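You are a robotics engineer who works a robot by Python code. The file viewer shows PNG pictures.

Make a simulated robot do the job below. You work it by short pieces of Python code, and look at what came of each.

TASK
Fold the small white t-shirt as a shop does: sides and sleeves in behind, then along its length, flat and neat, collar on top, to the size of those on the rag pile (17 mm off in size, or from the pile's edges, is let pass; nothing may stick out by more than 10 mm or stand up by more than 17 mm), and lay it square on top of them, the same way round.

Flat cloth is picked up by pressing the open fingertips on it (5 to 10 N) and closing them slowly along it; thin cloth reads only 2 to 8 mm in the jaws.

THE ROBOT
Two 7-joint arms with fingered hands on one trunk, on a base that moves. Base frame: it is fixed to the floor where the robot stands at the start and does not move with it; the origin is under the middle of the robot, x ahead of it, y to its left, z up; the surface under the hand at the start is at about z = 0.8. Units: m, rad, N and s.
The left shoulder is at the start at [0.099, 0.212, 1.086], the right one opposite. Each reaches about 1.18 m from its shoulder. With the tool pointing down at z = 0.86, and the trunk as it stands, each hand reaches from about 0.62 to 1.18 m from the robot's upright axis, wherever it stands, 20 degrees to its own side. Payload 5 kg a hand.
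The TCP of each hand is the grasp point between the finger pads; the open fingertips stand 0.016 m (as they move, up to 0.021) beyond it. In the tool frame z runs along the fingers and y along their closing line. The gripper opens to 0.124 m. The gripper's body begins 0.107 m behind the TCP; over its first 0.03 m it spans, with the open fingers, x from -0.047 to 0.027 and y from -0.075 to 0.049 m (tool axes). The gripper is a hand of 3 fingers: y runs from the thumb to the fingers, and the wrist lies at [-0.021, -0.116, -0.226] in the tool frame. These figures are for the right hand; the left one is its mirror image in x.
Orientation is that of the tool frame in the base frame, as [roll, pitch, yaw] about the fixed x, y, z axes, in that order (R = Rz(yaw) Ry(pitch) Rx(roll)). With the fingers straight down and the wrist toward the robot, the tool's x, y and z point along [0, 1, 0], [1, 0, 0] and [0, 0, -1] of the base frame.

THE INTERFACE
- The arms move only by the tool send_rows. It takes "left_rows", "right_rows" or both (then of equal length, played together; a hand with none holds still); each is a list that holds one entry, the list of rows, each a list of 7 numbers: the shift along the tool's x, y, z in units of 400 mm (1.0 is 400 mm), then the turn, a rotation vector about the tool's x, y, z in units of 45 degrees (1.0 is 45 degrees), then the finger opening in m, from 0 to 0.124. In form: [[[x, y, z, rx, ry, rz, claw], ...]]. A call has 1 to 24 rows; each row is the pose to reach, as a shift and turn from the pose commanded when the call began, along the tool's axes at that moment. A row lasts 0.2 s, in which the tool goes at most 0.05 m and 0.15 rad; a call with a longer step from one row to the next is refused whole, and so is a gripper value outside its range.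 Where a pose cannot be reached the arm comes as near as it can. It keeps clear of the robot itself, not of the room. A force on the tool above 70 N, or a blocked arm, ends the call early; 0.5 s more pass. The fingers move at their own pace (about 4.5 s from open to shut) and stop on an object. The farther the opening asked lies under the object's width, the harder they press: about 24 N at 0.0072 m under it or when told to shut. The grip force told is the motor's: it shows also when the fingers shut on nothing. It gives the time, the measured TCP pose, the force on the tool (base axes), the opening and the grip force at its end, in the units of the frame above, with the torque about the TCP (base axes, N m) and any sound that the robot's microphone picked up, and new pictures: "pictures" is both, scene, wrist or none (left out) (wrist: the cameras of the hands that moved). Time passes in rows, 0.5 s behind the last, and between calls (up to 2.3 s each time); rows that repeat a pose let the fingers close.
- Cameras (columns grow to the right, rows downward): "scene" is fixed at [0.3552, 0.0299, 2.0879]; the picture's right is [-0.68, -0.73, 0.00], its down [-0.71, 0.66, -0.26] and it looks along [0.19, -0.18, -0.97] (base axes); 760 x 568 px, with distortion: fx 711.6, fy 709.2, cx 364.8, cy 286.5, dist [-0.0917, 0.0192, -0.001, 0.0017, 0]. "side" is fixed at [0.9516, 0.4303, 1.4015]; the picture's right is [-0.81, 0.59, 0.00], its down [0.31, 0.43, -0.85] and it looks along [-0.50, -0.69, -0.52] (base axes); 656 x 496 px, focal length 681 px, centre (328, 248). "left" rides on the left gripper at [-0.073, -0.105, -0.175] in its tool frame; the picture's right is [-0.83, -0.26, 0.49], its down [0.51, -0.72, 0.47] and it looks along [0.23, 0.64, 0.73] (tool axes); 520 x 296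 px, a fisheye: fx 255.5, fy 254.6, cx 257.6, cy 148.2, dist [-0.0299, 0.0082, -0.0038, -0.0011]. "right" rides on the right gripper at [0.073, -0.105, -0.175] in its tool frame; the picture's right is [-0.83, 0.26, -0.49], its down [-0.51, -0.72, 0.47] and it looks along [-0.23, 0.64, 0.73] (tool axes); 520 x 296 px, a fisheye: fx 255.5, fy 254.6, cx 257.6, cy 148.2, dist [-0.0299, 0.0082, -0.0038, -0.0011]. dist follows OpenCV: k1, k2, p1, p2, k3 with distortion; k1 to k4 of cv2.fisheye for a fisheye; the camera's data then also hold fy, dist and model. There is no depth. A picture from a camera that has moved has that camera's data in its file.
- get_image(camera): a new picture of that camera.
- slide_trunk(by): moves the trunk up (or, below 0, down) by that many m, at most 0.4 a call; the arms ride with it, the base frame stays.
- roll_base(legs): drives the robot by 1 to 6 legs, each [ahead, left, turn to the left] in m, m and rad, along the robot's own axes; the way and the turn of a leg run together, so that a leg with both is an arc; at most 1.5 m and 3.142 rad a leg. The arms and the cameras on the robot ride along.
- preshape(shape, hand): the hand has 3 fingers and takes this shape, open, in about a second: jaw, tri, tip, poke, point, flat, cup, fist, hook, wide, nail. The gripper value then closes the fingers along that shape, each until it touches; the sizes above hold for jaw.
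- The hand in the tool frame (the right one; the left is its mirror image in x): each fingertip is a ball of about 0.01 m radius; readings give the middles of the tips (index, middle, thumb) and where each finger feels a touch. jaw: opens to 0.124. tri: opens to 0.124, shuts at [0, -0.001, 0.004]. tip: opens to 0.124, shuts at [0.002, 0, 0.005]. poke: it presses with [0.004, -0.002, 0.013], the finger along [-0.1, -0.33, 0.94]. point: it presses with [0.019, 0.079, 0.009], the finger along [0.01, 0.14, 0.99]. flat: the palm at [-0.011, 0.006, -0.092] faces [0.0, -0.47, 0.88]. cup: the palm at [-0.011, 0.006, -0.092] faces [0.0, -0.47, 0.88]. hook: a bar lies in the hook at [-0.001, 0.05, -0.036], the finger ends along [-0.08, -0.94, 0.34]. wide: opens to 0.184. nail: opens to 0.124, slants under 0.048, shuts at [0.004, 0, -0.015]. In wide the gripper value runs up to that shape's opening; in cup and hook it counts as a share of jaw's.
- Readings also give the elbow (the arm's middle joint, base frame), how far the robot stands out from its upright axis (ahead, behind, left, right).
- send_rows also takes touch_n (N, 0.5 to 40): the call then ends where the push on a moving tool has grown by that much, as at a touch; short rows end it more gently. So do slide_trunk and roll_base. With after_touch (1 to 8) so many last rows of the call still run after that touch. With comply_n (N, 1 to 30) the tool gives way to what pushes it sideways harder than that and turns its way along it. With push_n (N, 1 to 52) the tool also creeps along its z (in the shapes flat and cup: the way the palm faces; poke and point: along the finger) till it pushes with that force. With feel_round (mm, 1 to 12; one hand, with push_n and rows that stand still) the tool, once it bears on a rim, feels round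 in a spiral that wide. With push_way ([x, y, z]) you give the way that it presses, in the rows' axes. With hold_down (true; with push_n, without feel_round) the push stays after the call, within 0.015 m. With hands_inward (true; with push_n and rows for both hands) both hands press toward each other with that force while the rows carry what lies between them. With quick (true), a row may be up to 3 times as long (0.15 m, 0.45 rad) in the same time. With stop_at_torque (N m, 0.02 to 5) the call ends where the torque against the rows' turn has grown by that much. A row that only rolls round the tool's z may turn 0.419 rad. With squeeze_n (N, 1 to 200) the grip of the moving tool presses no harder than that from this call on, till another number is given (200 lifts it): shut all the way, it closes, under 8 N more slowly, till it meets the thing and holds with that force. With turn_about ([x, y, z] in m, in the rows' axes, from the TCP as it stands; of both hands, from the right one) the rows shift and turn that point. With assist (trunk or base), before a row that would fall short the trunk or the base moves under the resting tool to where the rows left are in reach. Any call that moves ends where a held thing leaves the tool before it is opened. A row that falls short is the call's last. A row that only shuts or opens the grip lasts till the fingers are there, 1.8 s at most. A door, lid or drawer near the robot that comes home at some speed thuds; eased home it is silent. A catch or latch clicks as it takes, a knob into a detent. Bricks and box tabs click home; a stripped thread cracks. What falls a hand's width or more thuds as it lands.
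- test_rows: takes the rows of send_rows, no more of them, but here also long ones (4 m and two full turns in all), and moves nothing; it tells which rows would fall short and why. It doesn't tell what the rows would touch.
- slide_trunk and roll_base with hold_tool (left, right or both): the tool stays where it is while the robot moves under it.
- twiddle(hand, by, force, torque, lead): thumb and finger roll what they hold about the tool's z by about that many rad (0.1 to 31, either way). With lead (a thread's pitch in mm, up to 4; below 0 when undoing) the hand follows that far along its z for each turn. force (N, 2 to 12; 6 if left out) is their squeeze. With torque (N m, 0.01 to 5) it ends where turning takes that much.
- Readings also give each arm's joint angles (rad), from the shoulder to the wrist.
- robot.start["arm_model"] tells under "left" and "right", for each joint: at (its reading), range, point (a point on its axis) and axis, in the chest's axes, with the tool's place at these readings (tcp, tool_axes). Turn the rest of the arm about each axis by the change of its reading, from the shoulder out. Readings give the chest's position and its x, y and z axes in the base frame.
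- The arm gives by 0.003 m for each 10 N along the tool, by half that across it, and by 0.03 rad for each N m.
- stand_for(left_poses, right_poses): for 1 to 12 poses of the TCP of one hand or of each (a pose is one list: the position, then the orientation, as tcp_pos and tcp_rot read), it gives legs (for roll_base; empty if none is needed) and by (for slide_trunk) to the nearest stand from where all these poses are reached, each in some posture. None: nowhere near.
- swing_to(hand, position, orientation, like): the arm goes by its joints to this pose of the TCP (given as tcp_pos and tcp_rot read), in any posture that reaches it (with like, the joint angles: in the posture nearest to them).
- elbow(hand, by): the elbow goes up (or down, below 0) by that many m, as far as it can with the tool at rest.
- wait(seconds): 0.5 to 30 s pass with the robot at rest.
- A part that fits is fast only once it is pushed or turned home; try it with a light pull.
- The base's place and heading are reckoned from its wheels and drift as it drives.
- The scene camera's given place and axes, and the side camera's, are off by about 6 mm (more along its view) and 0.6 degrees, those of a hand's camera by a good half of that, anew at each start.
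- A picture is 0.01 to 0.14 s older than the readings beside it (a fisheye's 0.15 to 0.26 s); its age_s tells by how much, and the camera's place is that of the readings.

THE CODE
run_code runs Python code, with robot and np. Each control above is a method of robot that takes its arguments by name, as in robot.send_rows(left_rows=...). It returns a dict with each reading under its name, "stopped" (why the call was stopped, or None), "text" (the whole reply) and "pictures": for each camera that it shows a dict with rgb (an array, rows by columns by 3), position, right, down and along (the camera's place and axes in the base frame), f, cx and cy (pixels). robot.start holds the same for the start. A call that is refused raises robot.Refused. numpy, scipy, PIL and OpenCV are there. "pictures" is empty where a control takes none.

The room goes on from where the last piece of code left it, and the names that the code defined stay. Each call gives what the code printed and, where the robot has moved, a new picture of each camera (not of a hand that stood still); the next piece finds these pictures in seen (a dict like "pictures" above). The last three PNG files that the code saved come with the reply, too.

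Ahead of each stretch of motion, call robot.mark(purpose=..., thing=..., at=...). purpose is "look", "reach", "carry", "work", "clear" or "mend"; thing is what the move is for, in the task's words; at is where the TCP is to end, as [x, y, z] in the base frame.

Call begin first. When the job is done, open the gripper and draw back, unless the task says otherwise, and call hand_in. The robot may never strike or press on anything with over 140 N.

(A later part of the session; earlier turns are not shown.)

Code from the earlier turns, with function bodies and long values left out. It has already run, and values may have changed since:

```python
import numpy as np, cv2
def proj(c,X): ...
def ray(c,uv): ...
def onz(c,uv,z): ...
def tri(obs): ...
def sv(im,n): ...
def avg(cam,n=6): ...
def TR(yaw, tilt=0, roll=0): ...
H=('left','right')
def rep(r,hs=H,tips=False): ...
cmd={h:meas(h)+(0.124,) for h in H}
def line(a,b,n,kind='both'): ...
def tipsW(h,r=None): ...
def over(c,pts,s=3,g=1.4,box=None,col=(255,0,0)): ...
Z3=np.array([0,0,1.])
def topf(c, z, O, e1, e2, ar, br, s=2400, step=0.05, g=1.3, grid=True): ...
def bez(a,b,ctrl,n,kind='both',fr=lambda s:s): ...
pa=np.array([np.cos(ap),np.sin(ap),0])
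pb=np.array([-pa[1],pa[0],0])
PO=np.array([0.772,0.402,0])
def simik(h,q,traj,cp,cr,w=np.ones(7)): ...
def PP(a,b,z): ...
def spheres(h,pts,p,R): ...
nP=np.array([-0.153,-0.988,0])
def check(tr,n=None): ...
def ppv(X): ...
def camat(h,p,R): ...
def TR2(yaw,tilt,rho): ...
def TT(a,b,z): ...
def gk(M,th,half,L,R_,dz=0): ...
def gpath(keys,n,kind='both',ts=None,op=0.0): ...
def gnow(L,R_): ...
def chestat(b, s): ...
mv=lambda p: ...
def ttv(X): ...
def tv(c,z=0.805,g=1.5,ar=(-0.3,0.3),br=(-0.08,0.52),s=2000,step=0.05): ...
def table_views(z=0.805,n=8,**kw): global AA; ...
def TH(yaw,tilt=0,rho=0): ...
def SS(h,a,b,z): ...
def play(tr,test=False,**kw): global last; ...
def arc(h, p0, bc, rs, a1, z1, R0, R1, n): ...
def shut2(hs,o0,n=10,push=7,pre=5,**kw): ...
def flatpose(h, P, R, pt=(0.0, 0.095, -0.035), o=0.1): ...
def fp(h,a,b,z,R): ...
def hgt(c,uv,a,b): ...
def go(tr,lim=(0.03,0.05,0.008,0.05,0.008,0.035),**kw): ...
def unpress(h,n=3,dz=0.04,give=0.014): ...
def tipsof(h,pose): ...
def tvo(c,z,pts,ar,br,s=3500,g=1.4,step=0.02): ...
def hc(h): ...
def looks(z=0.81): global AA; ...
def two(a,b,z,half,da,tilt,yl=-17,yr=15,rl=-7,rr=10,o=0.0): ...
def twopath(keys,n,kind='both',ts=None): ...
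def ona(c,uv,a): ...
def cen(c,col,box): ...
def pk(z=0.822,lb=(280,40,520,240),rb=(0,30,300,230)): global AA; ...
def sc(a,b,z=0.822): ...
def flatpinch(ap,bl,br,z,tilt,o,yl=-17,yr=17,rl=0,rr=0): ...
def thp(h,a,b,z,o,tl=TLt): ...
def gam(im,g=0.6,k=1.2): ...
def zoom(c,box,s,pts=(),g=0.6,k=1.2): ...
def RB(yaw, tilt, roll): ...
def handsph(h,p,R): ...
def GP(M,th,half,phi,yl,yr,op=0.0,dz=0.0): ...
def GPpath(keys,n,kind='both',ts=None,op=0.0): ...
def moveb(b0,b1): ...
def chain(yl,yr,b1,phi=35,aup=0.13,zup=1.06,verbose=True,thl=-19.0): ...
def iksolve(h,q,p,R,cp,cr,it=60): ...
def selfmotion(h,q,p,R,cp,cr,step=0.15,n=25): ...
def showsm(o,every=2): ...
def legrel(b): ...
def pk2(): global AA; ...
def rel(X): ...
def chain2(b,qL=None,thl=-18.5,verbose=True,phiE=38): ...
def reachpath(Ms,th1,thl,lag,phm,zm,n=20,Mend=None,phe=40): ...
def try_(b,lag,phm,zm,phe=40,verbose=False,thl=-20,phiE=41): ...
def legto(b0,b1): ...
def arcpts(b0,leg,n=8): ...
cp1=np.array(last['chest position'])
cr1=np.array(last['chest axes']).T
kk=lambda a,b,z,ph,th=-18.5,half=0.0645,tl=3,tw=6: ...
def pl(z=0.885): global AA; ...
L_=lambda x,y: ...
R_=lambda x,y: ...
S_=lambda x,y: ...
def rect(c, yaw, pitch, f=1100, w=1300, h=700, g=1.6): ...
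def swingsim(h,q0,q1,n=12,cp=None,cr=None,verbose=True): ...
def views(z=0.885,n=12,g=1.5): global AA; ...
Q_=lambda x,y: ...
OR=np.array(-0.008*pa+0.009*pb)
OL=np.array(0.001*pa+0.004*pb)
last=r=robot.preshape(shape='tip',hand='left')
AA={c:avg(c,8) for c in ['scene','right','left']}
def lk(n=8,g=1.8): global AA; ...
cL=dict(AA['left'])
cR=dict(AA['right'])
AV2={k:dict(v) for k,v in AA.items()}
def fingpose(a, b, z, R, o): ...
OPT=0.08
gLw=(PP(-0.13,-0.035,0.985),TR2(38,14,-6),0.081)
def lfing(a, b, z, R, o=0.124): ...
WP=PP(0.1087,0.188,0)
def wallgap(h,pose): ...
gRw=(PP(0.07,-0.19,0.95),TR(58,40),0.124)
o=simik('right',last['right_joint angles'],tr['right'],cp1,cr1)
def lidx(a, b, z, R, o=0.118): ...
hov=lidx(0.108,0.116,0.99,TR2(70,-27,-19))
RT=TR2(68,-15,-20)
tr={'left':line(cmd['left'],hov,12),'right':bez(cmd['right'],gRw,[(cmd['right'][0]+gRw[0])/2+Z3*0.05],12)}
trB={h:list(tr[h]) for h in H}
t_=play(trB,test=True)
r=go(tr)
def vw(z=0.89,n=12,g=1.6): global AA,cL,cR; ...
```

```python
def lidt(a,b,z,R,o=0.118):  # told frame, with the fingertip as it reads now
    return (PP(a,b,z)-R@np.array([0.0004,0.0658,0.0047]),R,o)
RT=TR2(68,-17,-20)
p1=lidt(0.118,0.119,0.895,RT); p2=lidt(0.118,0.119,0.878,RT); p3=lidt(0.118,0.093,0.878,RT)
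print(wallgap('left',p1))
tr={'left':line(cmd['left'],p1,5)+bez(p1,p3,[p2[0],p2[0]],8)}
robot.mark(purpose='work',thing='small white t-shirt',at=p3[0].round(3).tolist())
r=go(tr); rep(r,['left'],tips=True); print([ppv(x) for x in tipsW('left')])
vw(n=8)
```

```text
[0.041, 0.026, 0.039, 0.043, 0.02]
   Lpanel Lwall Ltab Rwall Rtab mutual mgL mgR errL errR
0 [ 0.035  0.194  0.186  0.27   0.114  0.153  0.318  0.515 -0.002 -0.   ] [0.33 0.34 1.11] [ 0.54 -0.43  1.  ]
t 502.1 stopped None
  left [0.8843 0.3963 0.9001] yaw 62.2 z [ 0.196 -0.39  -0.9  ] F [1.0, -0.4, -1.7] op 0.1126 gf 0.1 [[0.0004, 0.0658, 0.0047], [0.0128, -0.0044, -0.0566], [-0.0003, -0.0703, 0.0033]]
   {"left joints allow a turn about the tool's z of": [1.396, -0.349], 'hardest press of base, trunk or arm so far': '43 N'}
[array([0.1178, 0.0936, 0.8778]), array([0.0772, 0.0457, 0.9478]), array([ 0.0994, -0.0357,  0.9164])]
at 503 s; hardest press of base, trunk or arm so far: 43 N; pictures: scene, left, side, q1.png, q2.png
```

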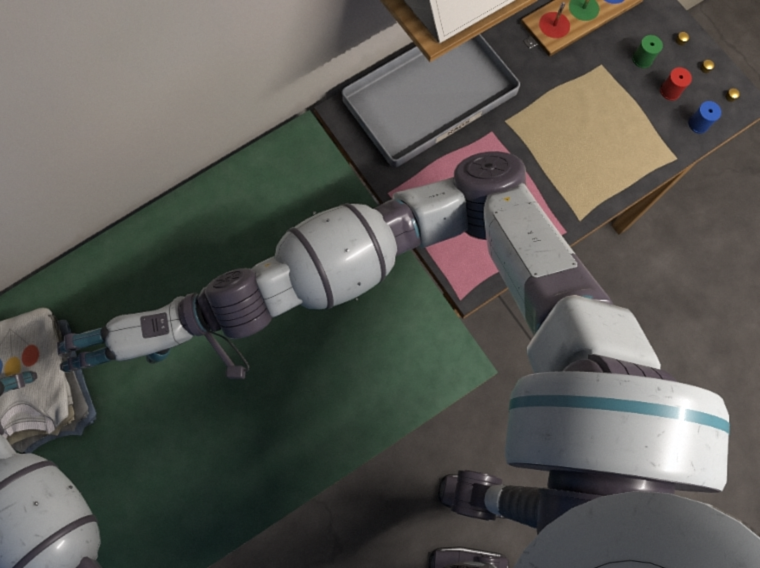

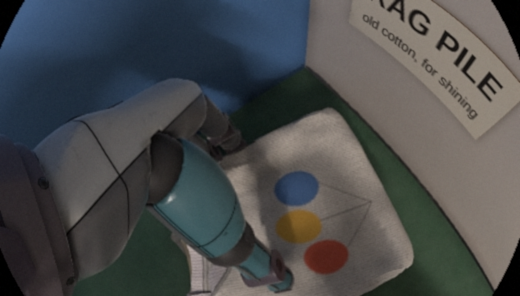

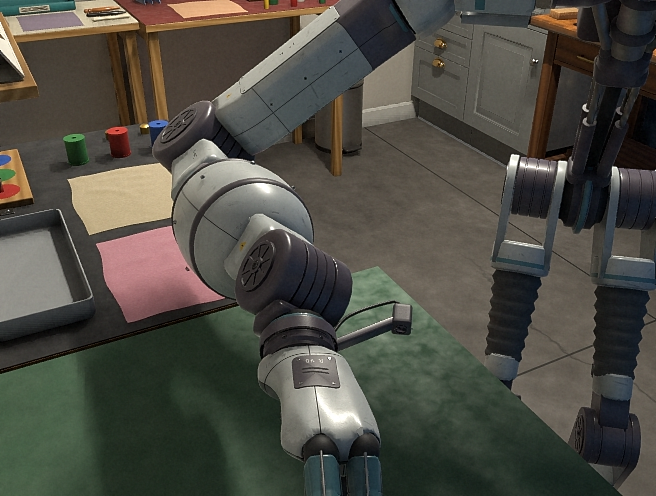

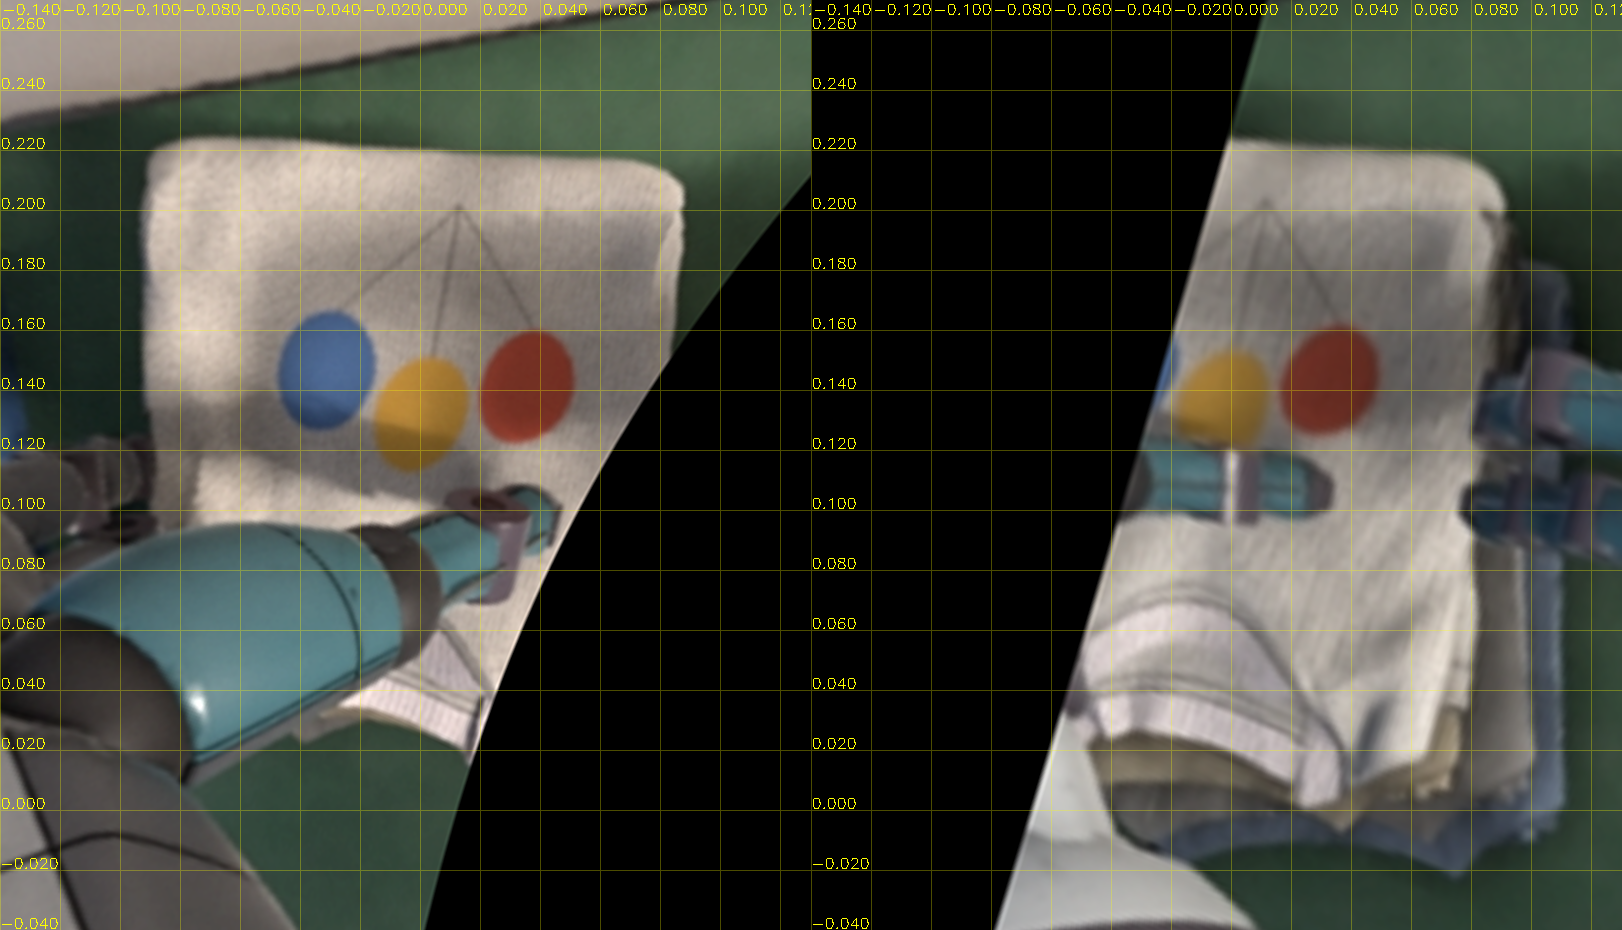

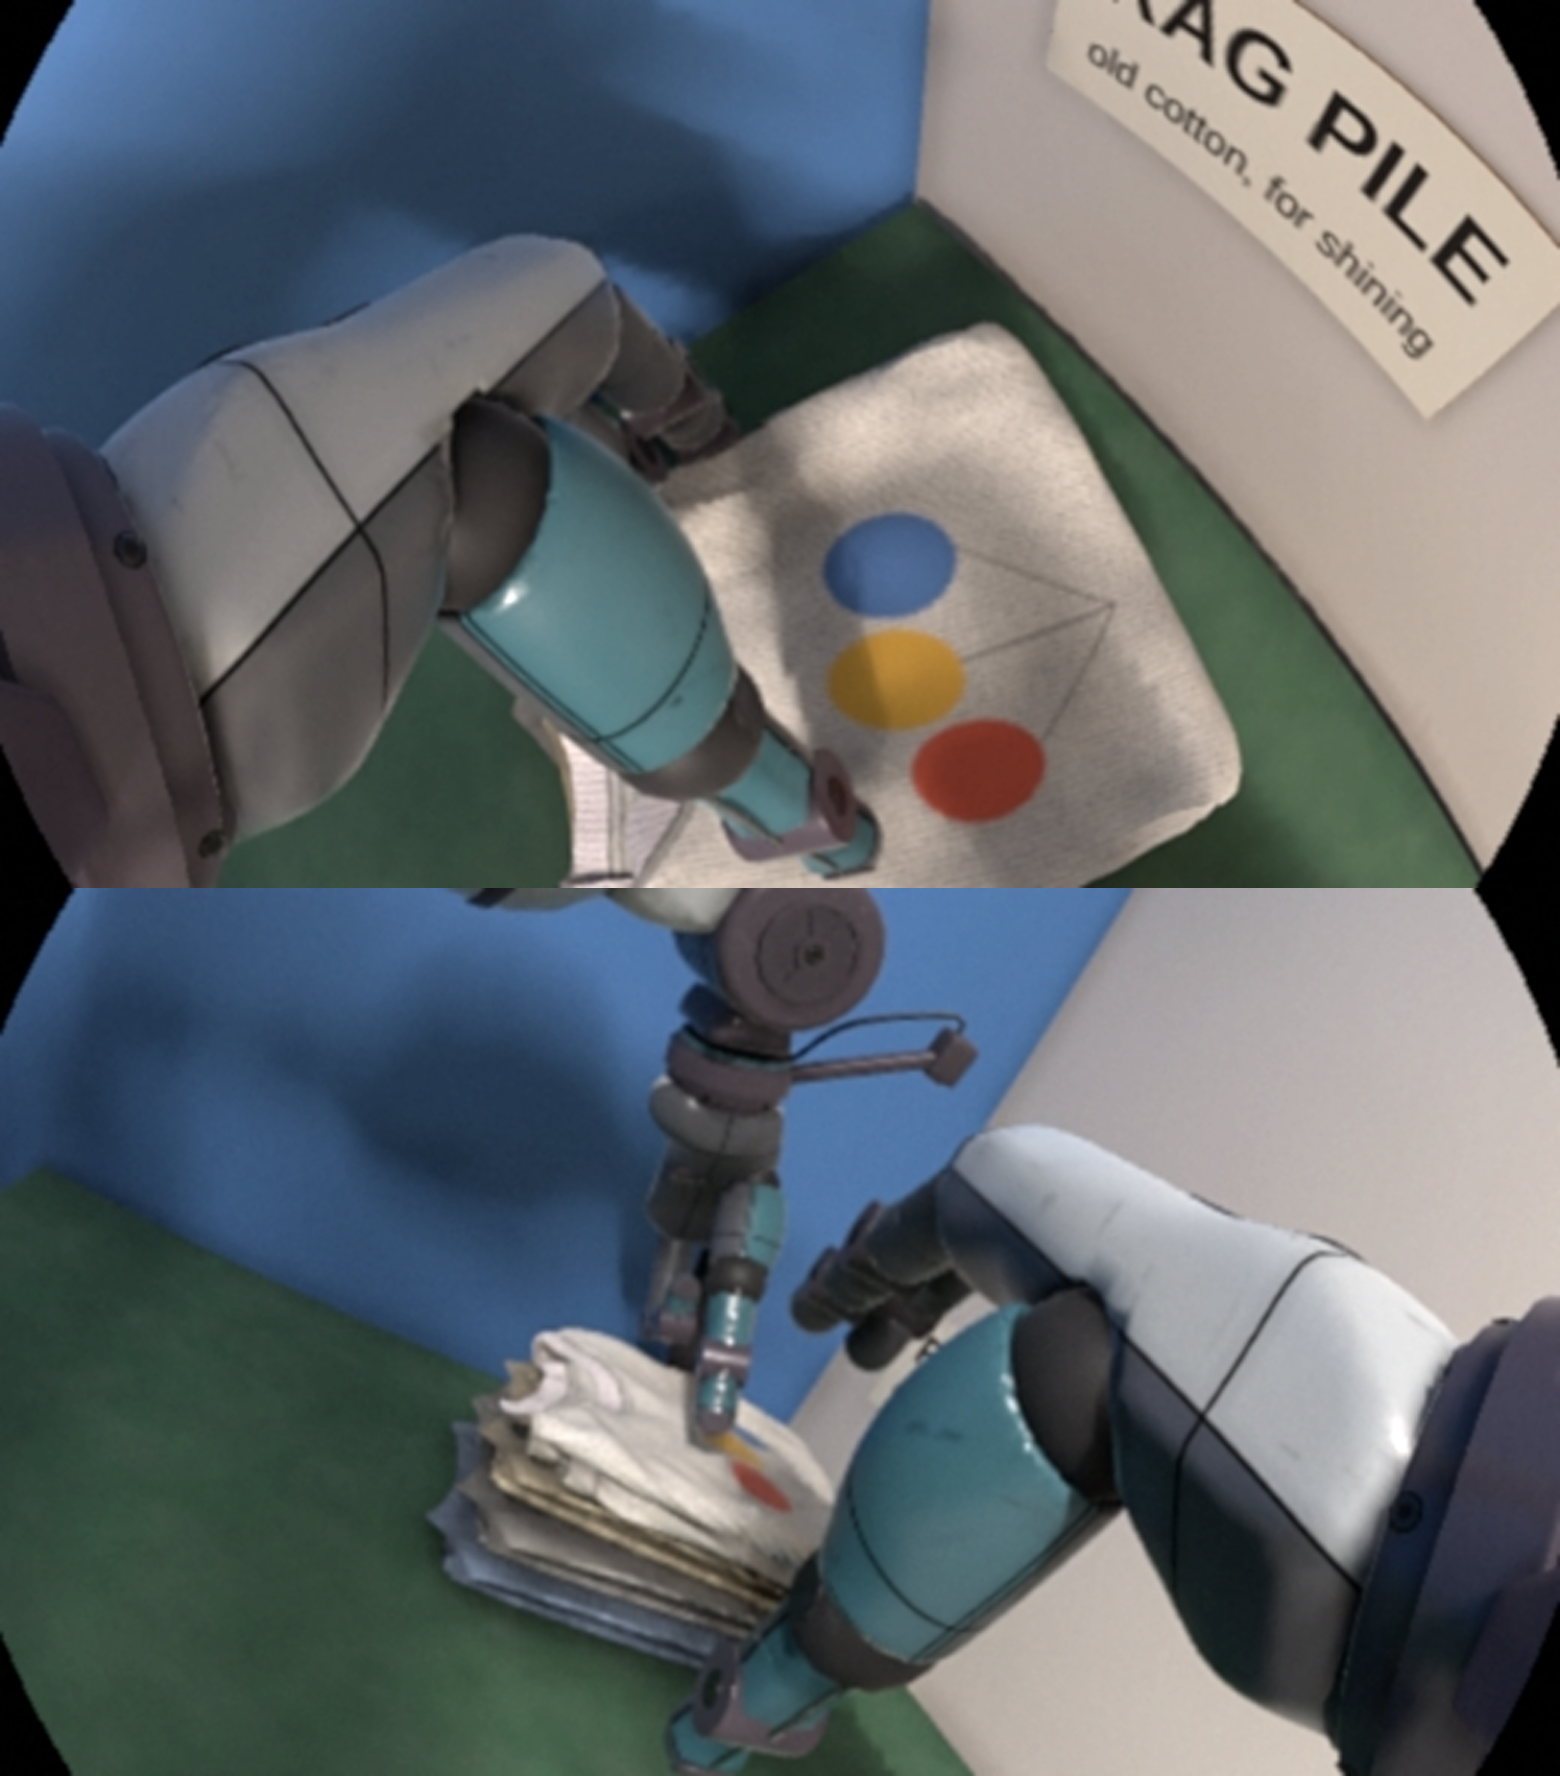

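```python
p2=lidt(0.118,0.114,0.879,RT); hov=lidt(0.04,0.097,0.99,TR2(76,-27,-17))
print(wallgap('left',hov),ppv(camat('left',*hov[:2])['position']+OL))
tr={'left':bez(cmd['left'],hov,[p2[0],p2[0]+0.006*pb,p2[0]+Z3*0.08],11,fr=lambda s:s*s)}
print(min(min(wallgap('left',p)) for p in tr['left']),[ppv(p[0]+p[1]@np.array([0.0004,0.0658,0.0047])) for p in tr['left'][:5]])
robot.mark(purpose='clear',thing='small white t-shirt',at=hov[0].round(3).tolist())
r=go(tr,lim=(0.025,0.05,0.008,0.05,0.008,0.028)); rep(r,['left'],tips=True)
vw(n=12)
```

```text
[0.043, 0.024, 0.028, 0.03, 0.027] [0.049  0.0316 1.2387]
0.024 [array([0.118 , 0.0975, 0.8782]), array([0.1179, 0.1026, 0.879 ]), array([0.1175, 0.1075, 0.8813]), array([0.1164, 0.1111, 0.8869]), array([0.114 , 0.1131, 0.897 ])]
   Lpanel Lwall Ltab Rwall Rtab mutual mgL mgR errL errR
0 [ 0.039  0.197  0.186  0.27   0.114  0.157  0.383  0.515 -0.002 -0.   ] [0.29 0.43 1.19] [ 0.54 -0.43  1.  ]
t 506.3 stopped None
  left [0.8196 0.4272 1.0221] yaw 67.7 z [ 0.14  -0.502 -0.853] F [1.1, -0.8, -2.0] op 0.1126 gf 0.1 [[0.0004, 0.0658, 0.0047], [0.0128, -0.0044, -0.0566], [-0.0003, -0.0703, 0.0033]]
   {"left joints allow a turn about the tool's z of": [1.745, -0.698], 'hardest press of base, trunk or arm so far': '43 N'}
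at 508 s; hardest press of base, trunk or arm so far: 43 N; pictures: scene, left, side, q1.png, q2.png
```

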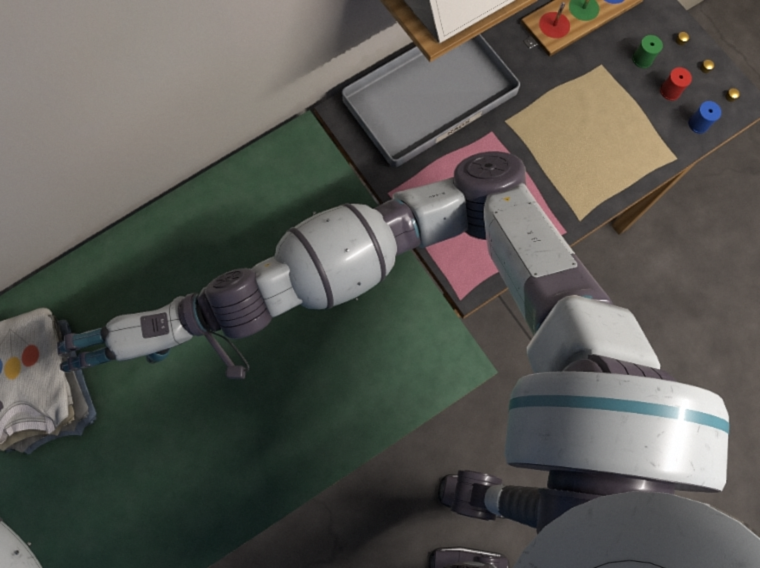

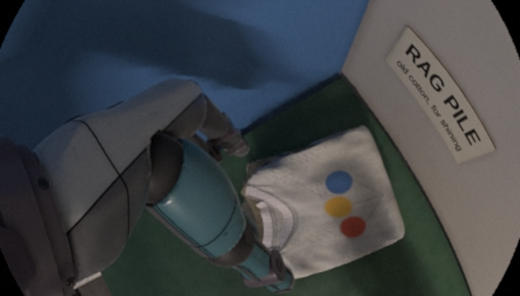

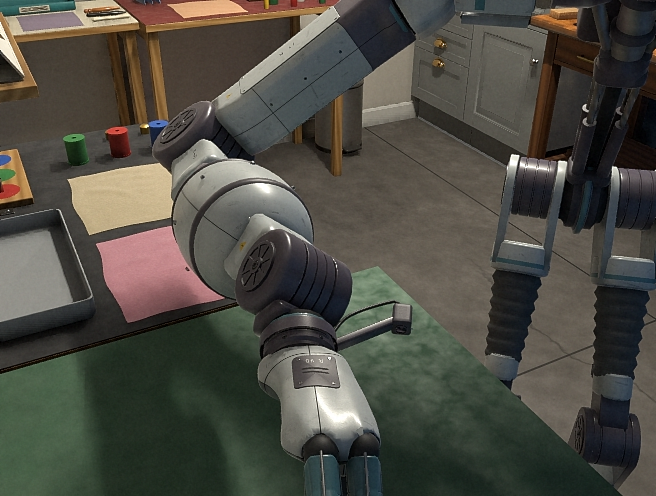

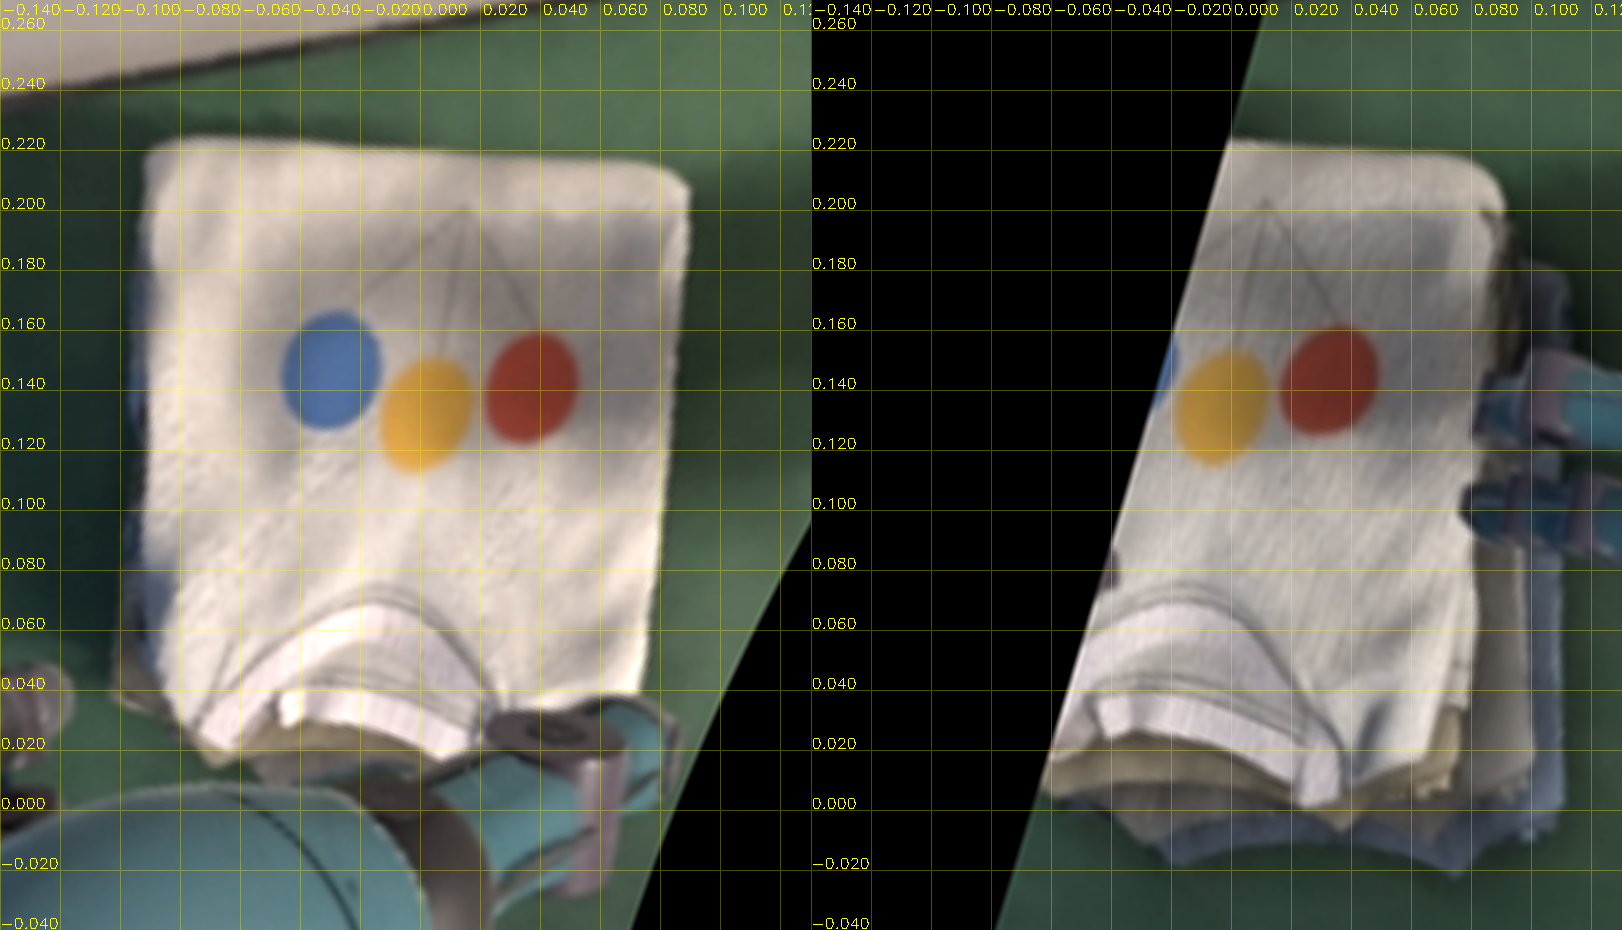

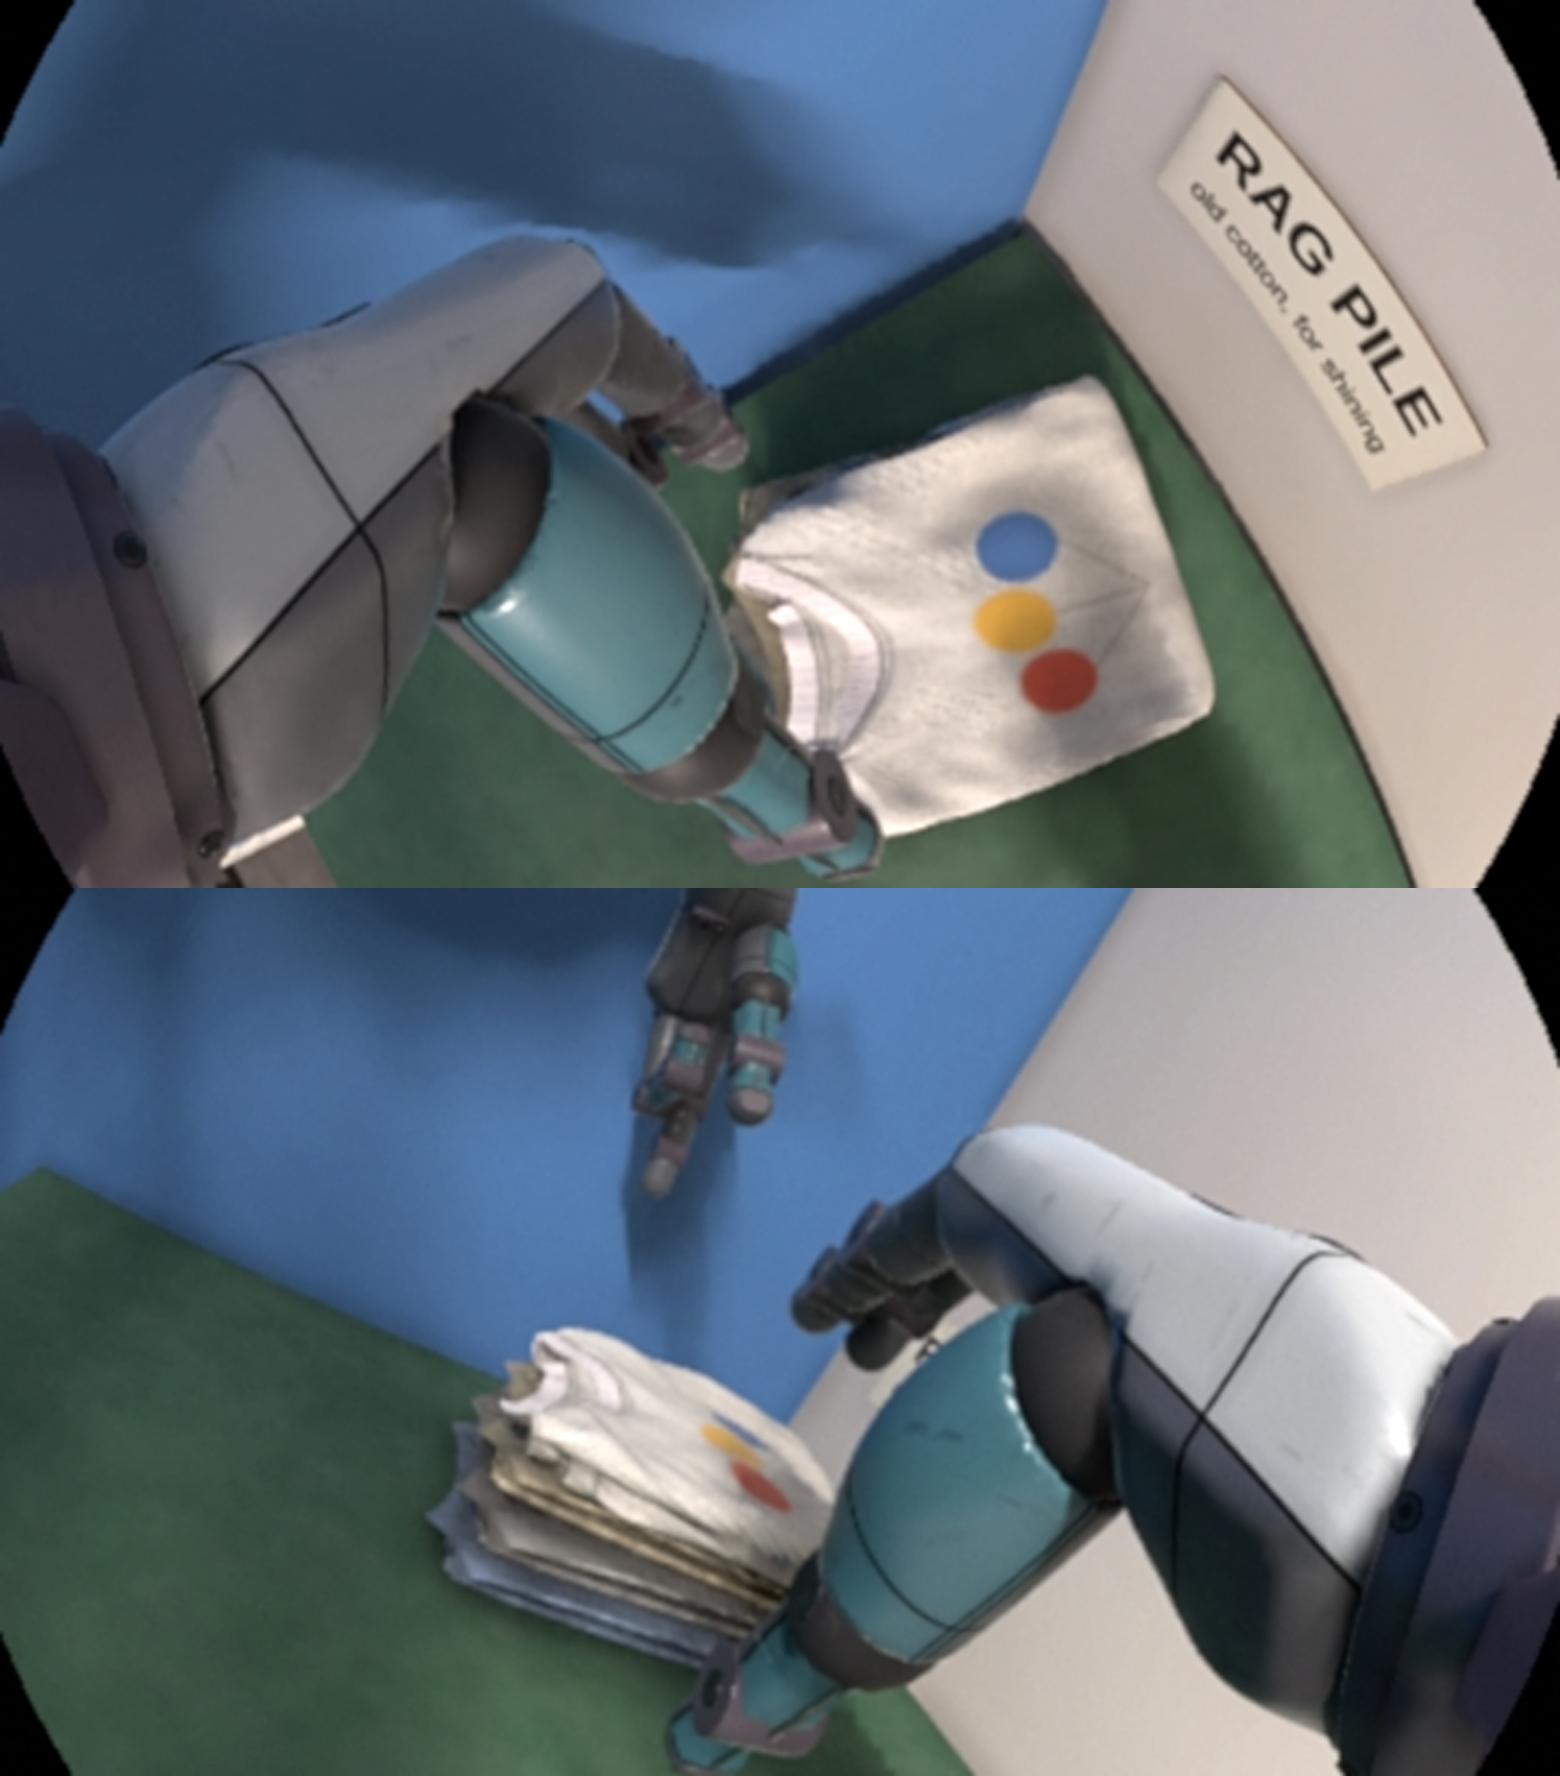

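```python
AA={c:avg(c,24) for c in ['scene','right','left']}
cL=dict(AA['left']); cL['position']=cL['position']+OL; cR=dict(AA['right']); cR['position']=cR['position']+OR
AV3={k:dict(v) for k,v in AA.items()}
sv(topf(cL,0.885,PO,-pb,pa,(-0.125,-0.035),(0.0,0.24),s=5000,step=0.01,g=3.2),'q1.png')
d=PP(0.09,0,0.88)-cR['position']; yaw_=np.degrees(np.arctan2(d@pb,d@pa)); pit=np.degrees(np.arctan2(-d[2],np.hypot(d[0],d[1]))); print(ppv(cR['position']),yaw_,pit)
V=rect(cR,yaw_,pit,f=2000,w=1500,h=800,g=1.5); im=V['rgb'].copy()
for b_,col in ((0.075,(255,0,0)),(-0.075,(0,0,255))):
    for z_ in (0.88,0.89,0.90,0.91):
        for k in range(0,23):
            p=proj(V,PP(0.01*k,b_,z_))[0].astype(int); cv2.circle(im,tuple(p),2 if k%5==0 else 1,col,-1)
        cv2.putText(im,'%.2f'%z_,tuple(proj(V,PP(-0.012,b_,z_))[0].astype(int)),0,0.5,col,1)
sv(im,'q2.png')
sv(over(AA['left'],[],s=8,g=1.6,box=(232,115,412,290)),'q3.png')
```

```text
[-0.049  -0.3523  1.0193] 68.46972500244173 20.195123011050025
at 514 s; hardest press of base, trunk or arm so far: 43 N; pictures: q1.png, q2.png, q3.png
```

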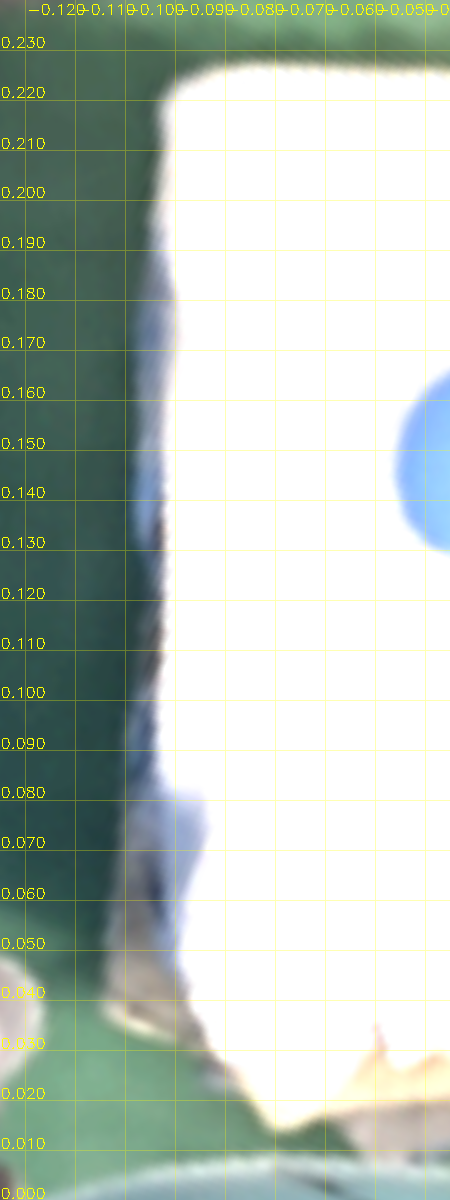

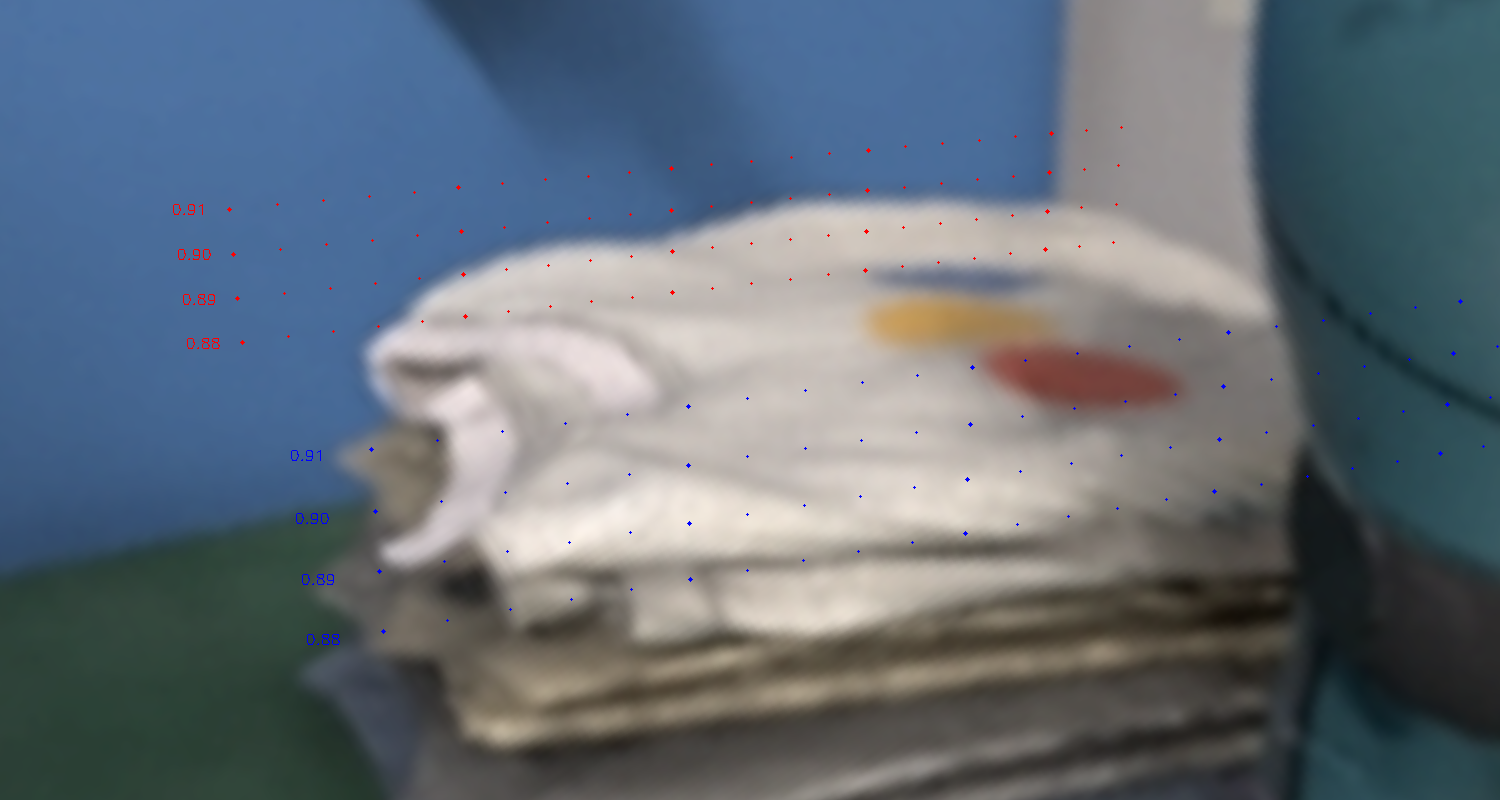

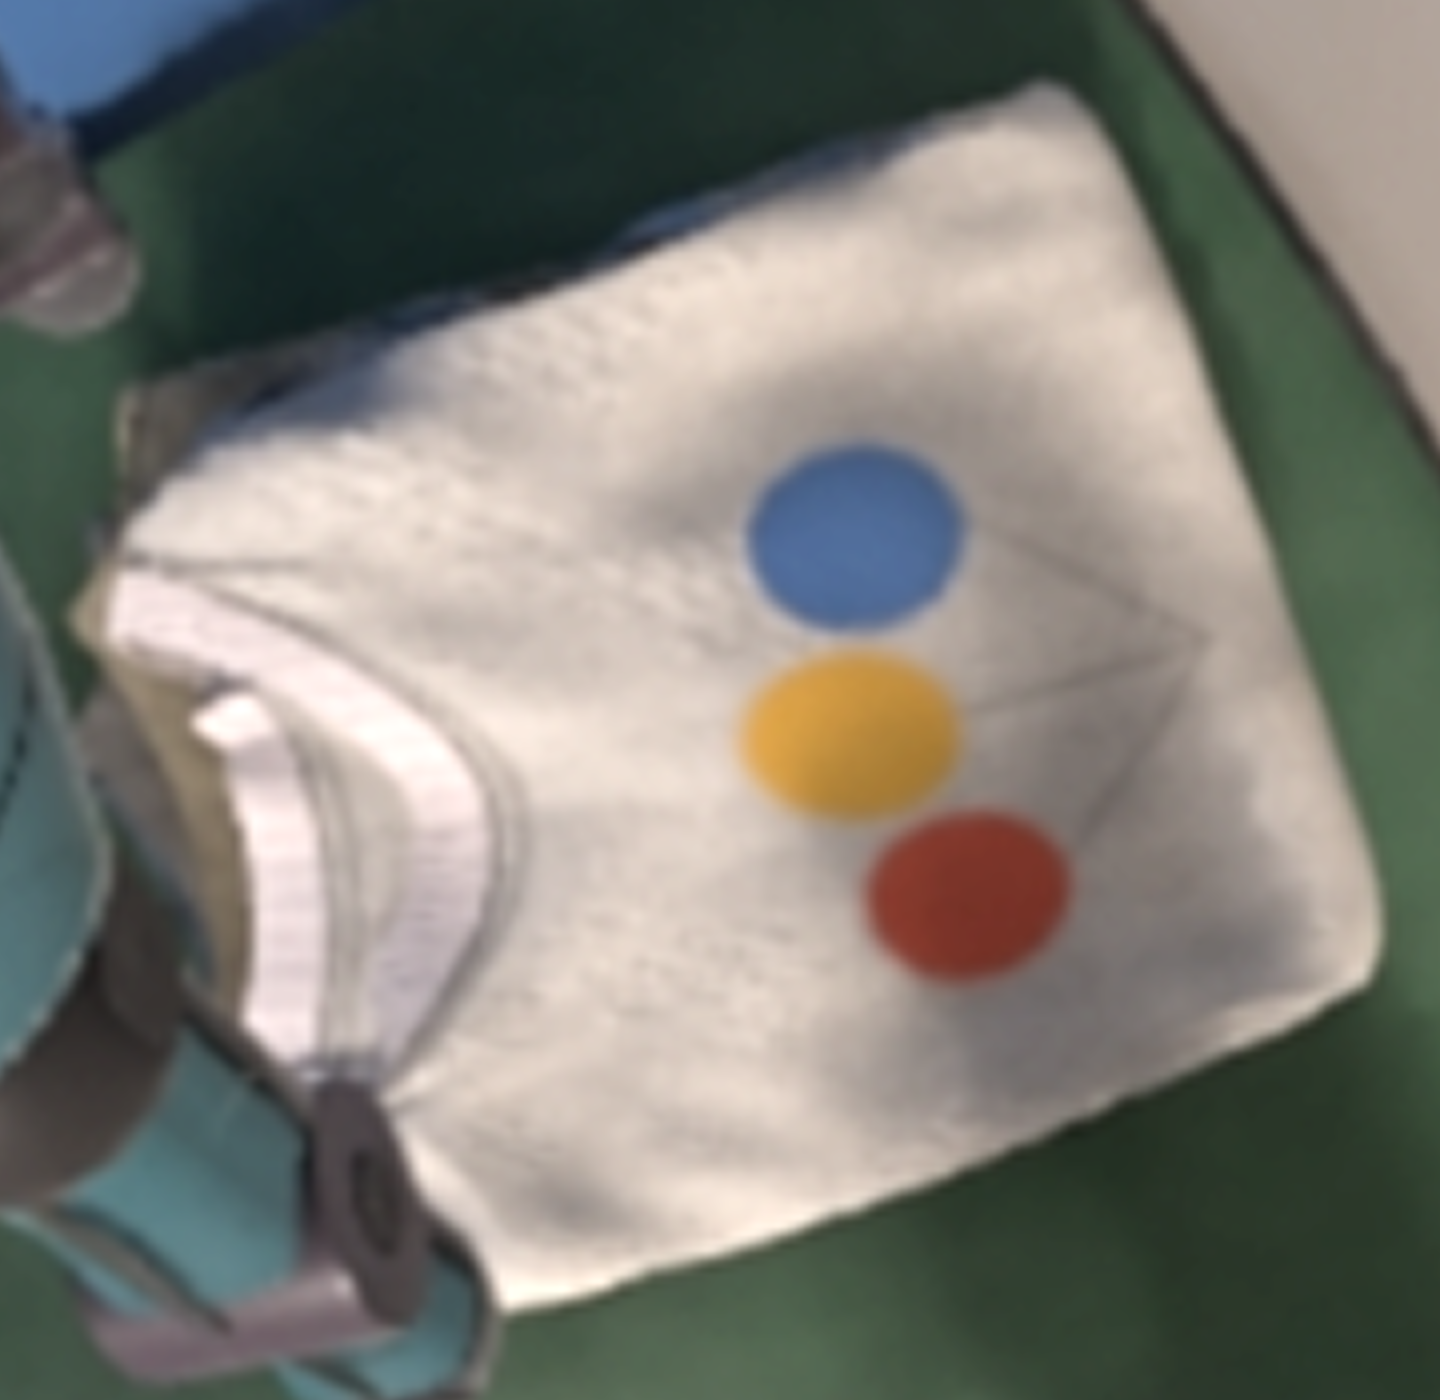

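```python
def cen2(c,col,box):
    im=cv2.GaussianBlur(c['rgb'][box[1]:box[3],box[0]:box[2]].astype(np.float32),(0,0),0.6); r,g,b=im[...,0],im[...,1],im[...,2]; s=r+g+b+1e-6
    m={'red':(r/s>0.46)&(g/s<0.29),'yellow':(b/s<0.21)&(g/s>0.30)&(r/s>0.41),'blue':(b/s>0.42)&(s>120)}[col]
    n,lab,st,ce=cv2.connectedComponentsWithStats(m.astype(np.uint8)); i=1+np.argmax(st[1:,4]); return ce[i]+box[:2]
cL2=dict(AV2['left']); cL2['position']=cL2['position']+OL
cR2=dict(AV2['right']); cR2['position']=cR2['position']+OR
for col in ('yellow','red','blue'):
    a=cen2(cL,col,(320,165,372,242)); b=cen2(cL2,col,(348,150,420,235))
    X,e=tri([(cL,a),(cL2,b)]); print(col,'left/left',ppv(X),e)
    if col!='blue':
        s_=cen2(AA['scene'],col,(0,340,45,385)); X,e=tri([(cL,a),(AA['scene'],s_)]); print('   left/scene',ppv(X),e)
    uv={'yellow':(955,320),'red':(1085,378),'blue':(955,280)}[col]
    X,e=tri([(cL,a),(V,uv)]); print('   left/right-low',ppv(X),e)
print('pile R tip in low view',proj(V,PP(-0.0025,-0.022,0.854)),'pile L tip',proj(V,PP(0.0104,0.0744,0.854)))
# left ridge silhouette heights
for uv in ((470,275),(560,243),(660,235),(800,202),(900,198),(1050,202),(1120,208)):
    dd=ray(V,uv); out=[]
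    for b_ in (0.065,0.08):
        t_=(b_-ppv(V['position'])[1])/(dd@pb); out.append(ppv(V['position']+t_*dd))
    print(uv,out)
```

```text
yellow left/left [ 0.1296 -0.0011  0.8958] [array([-0.6, -0. ]), array([ 0.8, -0.1])]
   left/scene [ 0.13   -0.0012  0.9004] [array([ 0.5, -0.1]), array([0.1, 0.4])]
   left/right-low [ 0.1327 -0.0025  0.8923] [array([ 1.2, -0. ]), array([-7.5,  1.7])]
red left/left [ 0.1388 -0.0356  0.894 ] [array([-0.5, -0.1]), array([ 0.7, -0.1])]
   left/scene [ 0.1393 -0.0355  0.8977] [array([ 0.6, -0.1]), array([0.1, 0.5])]
   left/right-low [ 0.1424 -0.0378  0.8898] [array([1.4, 0. ]), array([-10. ,   2.7])]
blue left/left [0.1445 0.0301 0.8939] [array([-0.3, -0. ]), array([ 0.4, -0.1])]
   left/right-low [0.1482 0.029  0.8902] [array([ 1.6, -0. ]), array([-9.8,  2.3])]
pile R tip in low view [[318.5271 638.9757]] pile L tip [[299.5808 447.0828]]
(470, 275) [array([0.0492, 0.065 , 0.8927]), array([0.0527, 0.08  , 0.8881])]
(560, 243) [array([0.07  , 0.065 , 0.8979]), array([0.0743, 0.08  , 0.8935])]
(660, 235) [array([0.0936, 0.065 , 0.8973]), array([0.0987, 0.08  , 0.8929])]
(800, 202) [array([0.1282, 0.065 , 0.9017]), array([0.1345, 0.08  , 0.8975])]
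(900, 198) [array([0.154 , 0.065 , 0.9003]), array([0.1613, 0.08  , 0.896 ])]
(1050, 202) [array([0.1948, 0.065 , 0.8954]), array([0.2036, 0.08  , 0.8909])]
(1120, 208) [array([0.2149, 0.065 , 0.8919]), array([0.2244, 0.08  , 0.8874])]
at 514 s; hardest press of base, trunk or arm so far: 43 N; pictures: none, as the robot has not moved
```

```python
def rfp(a,b,z,R): return (PP(a,b,z)-OR-R@np.array([0,0.125,-0.027]),R,0.124)
RF=TR(63,24)
pre=rfp(0.14,0.096,0.935,RF); dn=rfp(0.14,0.096,0.897,RF)
tr={'right':bez(cmd['right'],dn,[pre[0]+Z3*0.01,pre[0]],12,fr=lambda s:min(1,1.35*s))}
print(check(tr,4).round(3))
ft=np.array([p+OR+R@np.array([0,0.125,-0.027]) for p,R,o in tr['right']]); print([ppv(x).round(3).tolist() for x in ft])
lt=tipsW('left')+OL
def flatpts(p,R): return np.array([p+OR+R@np.array(t) for t in ([0,0.125,-0.027],[0,0.08,-0.055],[0,0.04,-0.085],[-0.01,0.03,-0.13])])
print('gap to left tips',min(np.linalg.norm(flatpts(p,R)[:,None]-lt[None],axis=2).min() for p,R,o in tr['right']))
print(play(tr,test=True)[:120])
```

```text
Lpanel Lwall Ltab Rwall Rtab mutual mgL mgR errL errR
0 [ 0.039  0.255  0.307  0.206  0.113  0.16   0.562  0.591 -0.    -0.   ] [0.29 0.43 1.19] [ 0.6  -0.32  1.02]
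1 [ 0.039  0.255  0.307  0.173  0.119  0.134  0.562  0.987 -0.    -0.   ] [0.29 0.43 1.19] [ 0.64 -0.25  1.07]
2 [ 0.039  0.255  0.307  0.171  0.092  0.136  0.562  1.067 -0.    -0.001] [0.29 0.43 1.19] [ 0.63 -0.24  1.06]
[ 0.039  0.255  0.307  0.171  0.092  0.134  0.562  0.591 -0.    -0.001]
[[0.088, -0.077, 1.038], [0.099, -0.044, 1.021], [0.11, -0.01, 1.004], [0.12, 0.02, 0.986], [0.128, 0.046, 0.97], [0.133, 0.067, 0.954], [0.137, 0.081, 0.94], [0.139, 0.09, 0.927], [0.14, 0.094, 0.918], [0.14, 0.096, 0.91], [0.14, 0.096, 0.903], [0.14, 0.096, 0.897]]
gap to left tips 0.07339254277433284
every row is in reach
right fingertips at the last pose, as now bent (base frame): [[0.916, 0.406, 0.847], [0.938, 0.395
at 516 s; hardest press of base, trunk or arm so far: 43 N; pictures: scene, side
```

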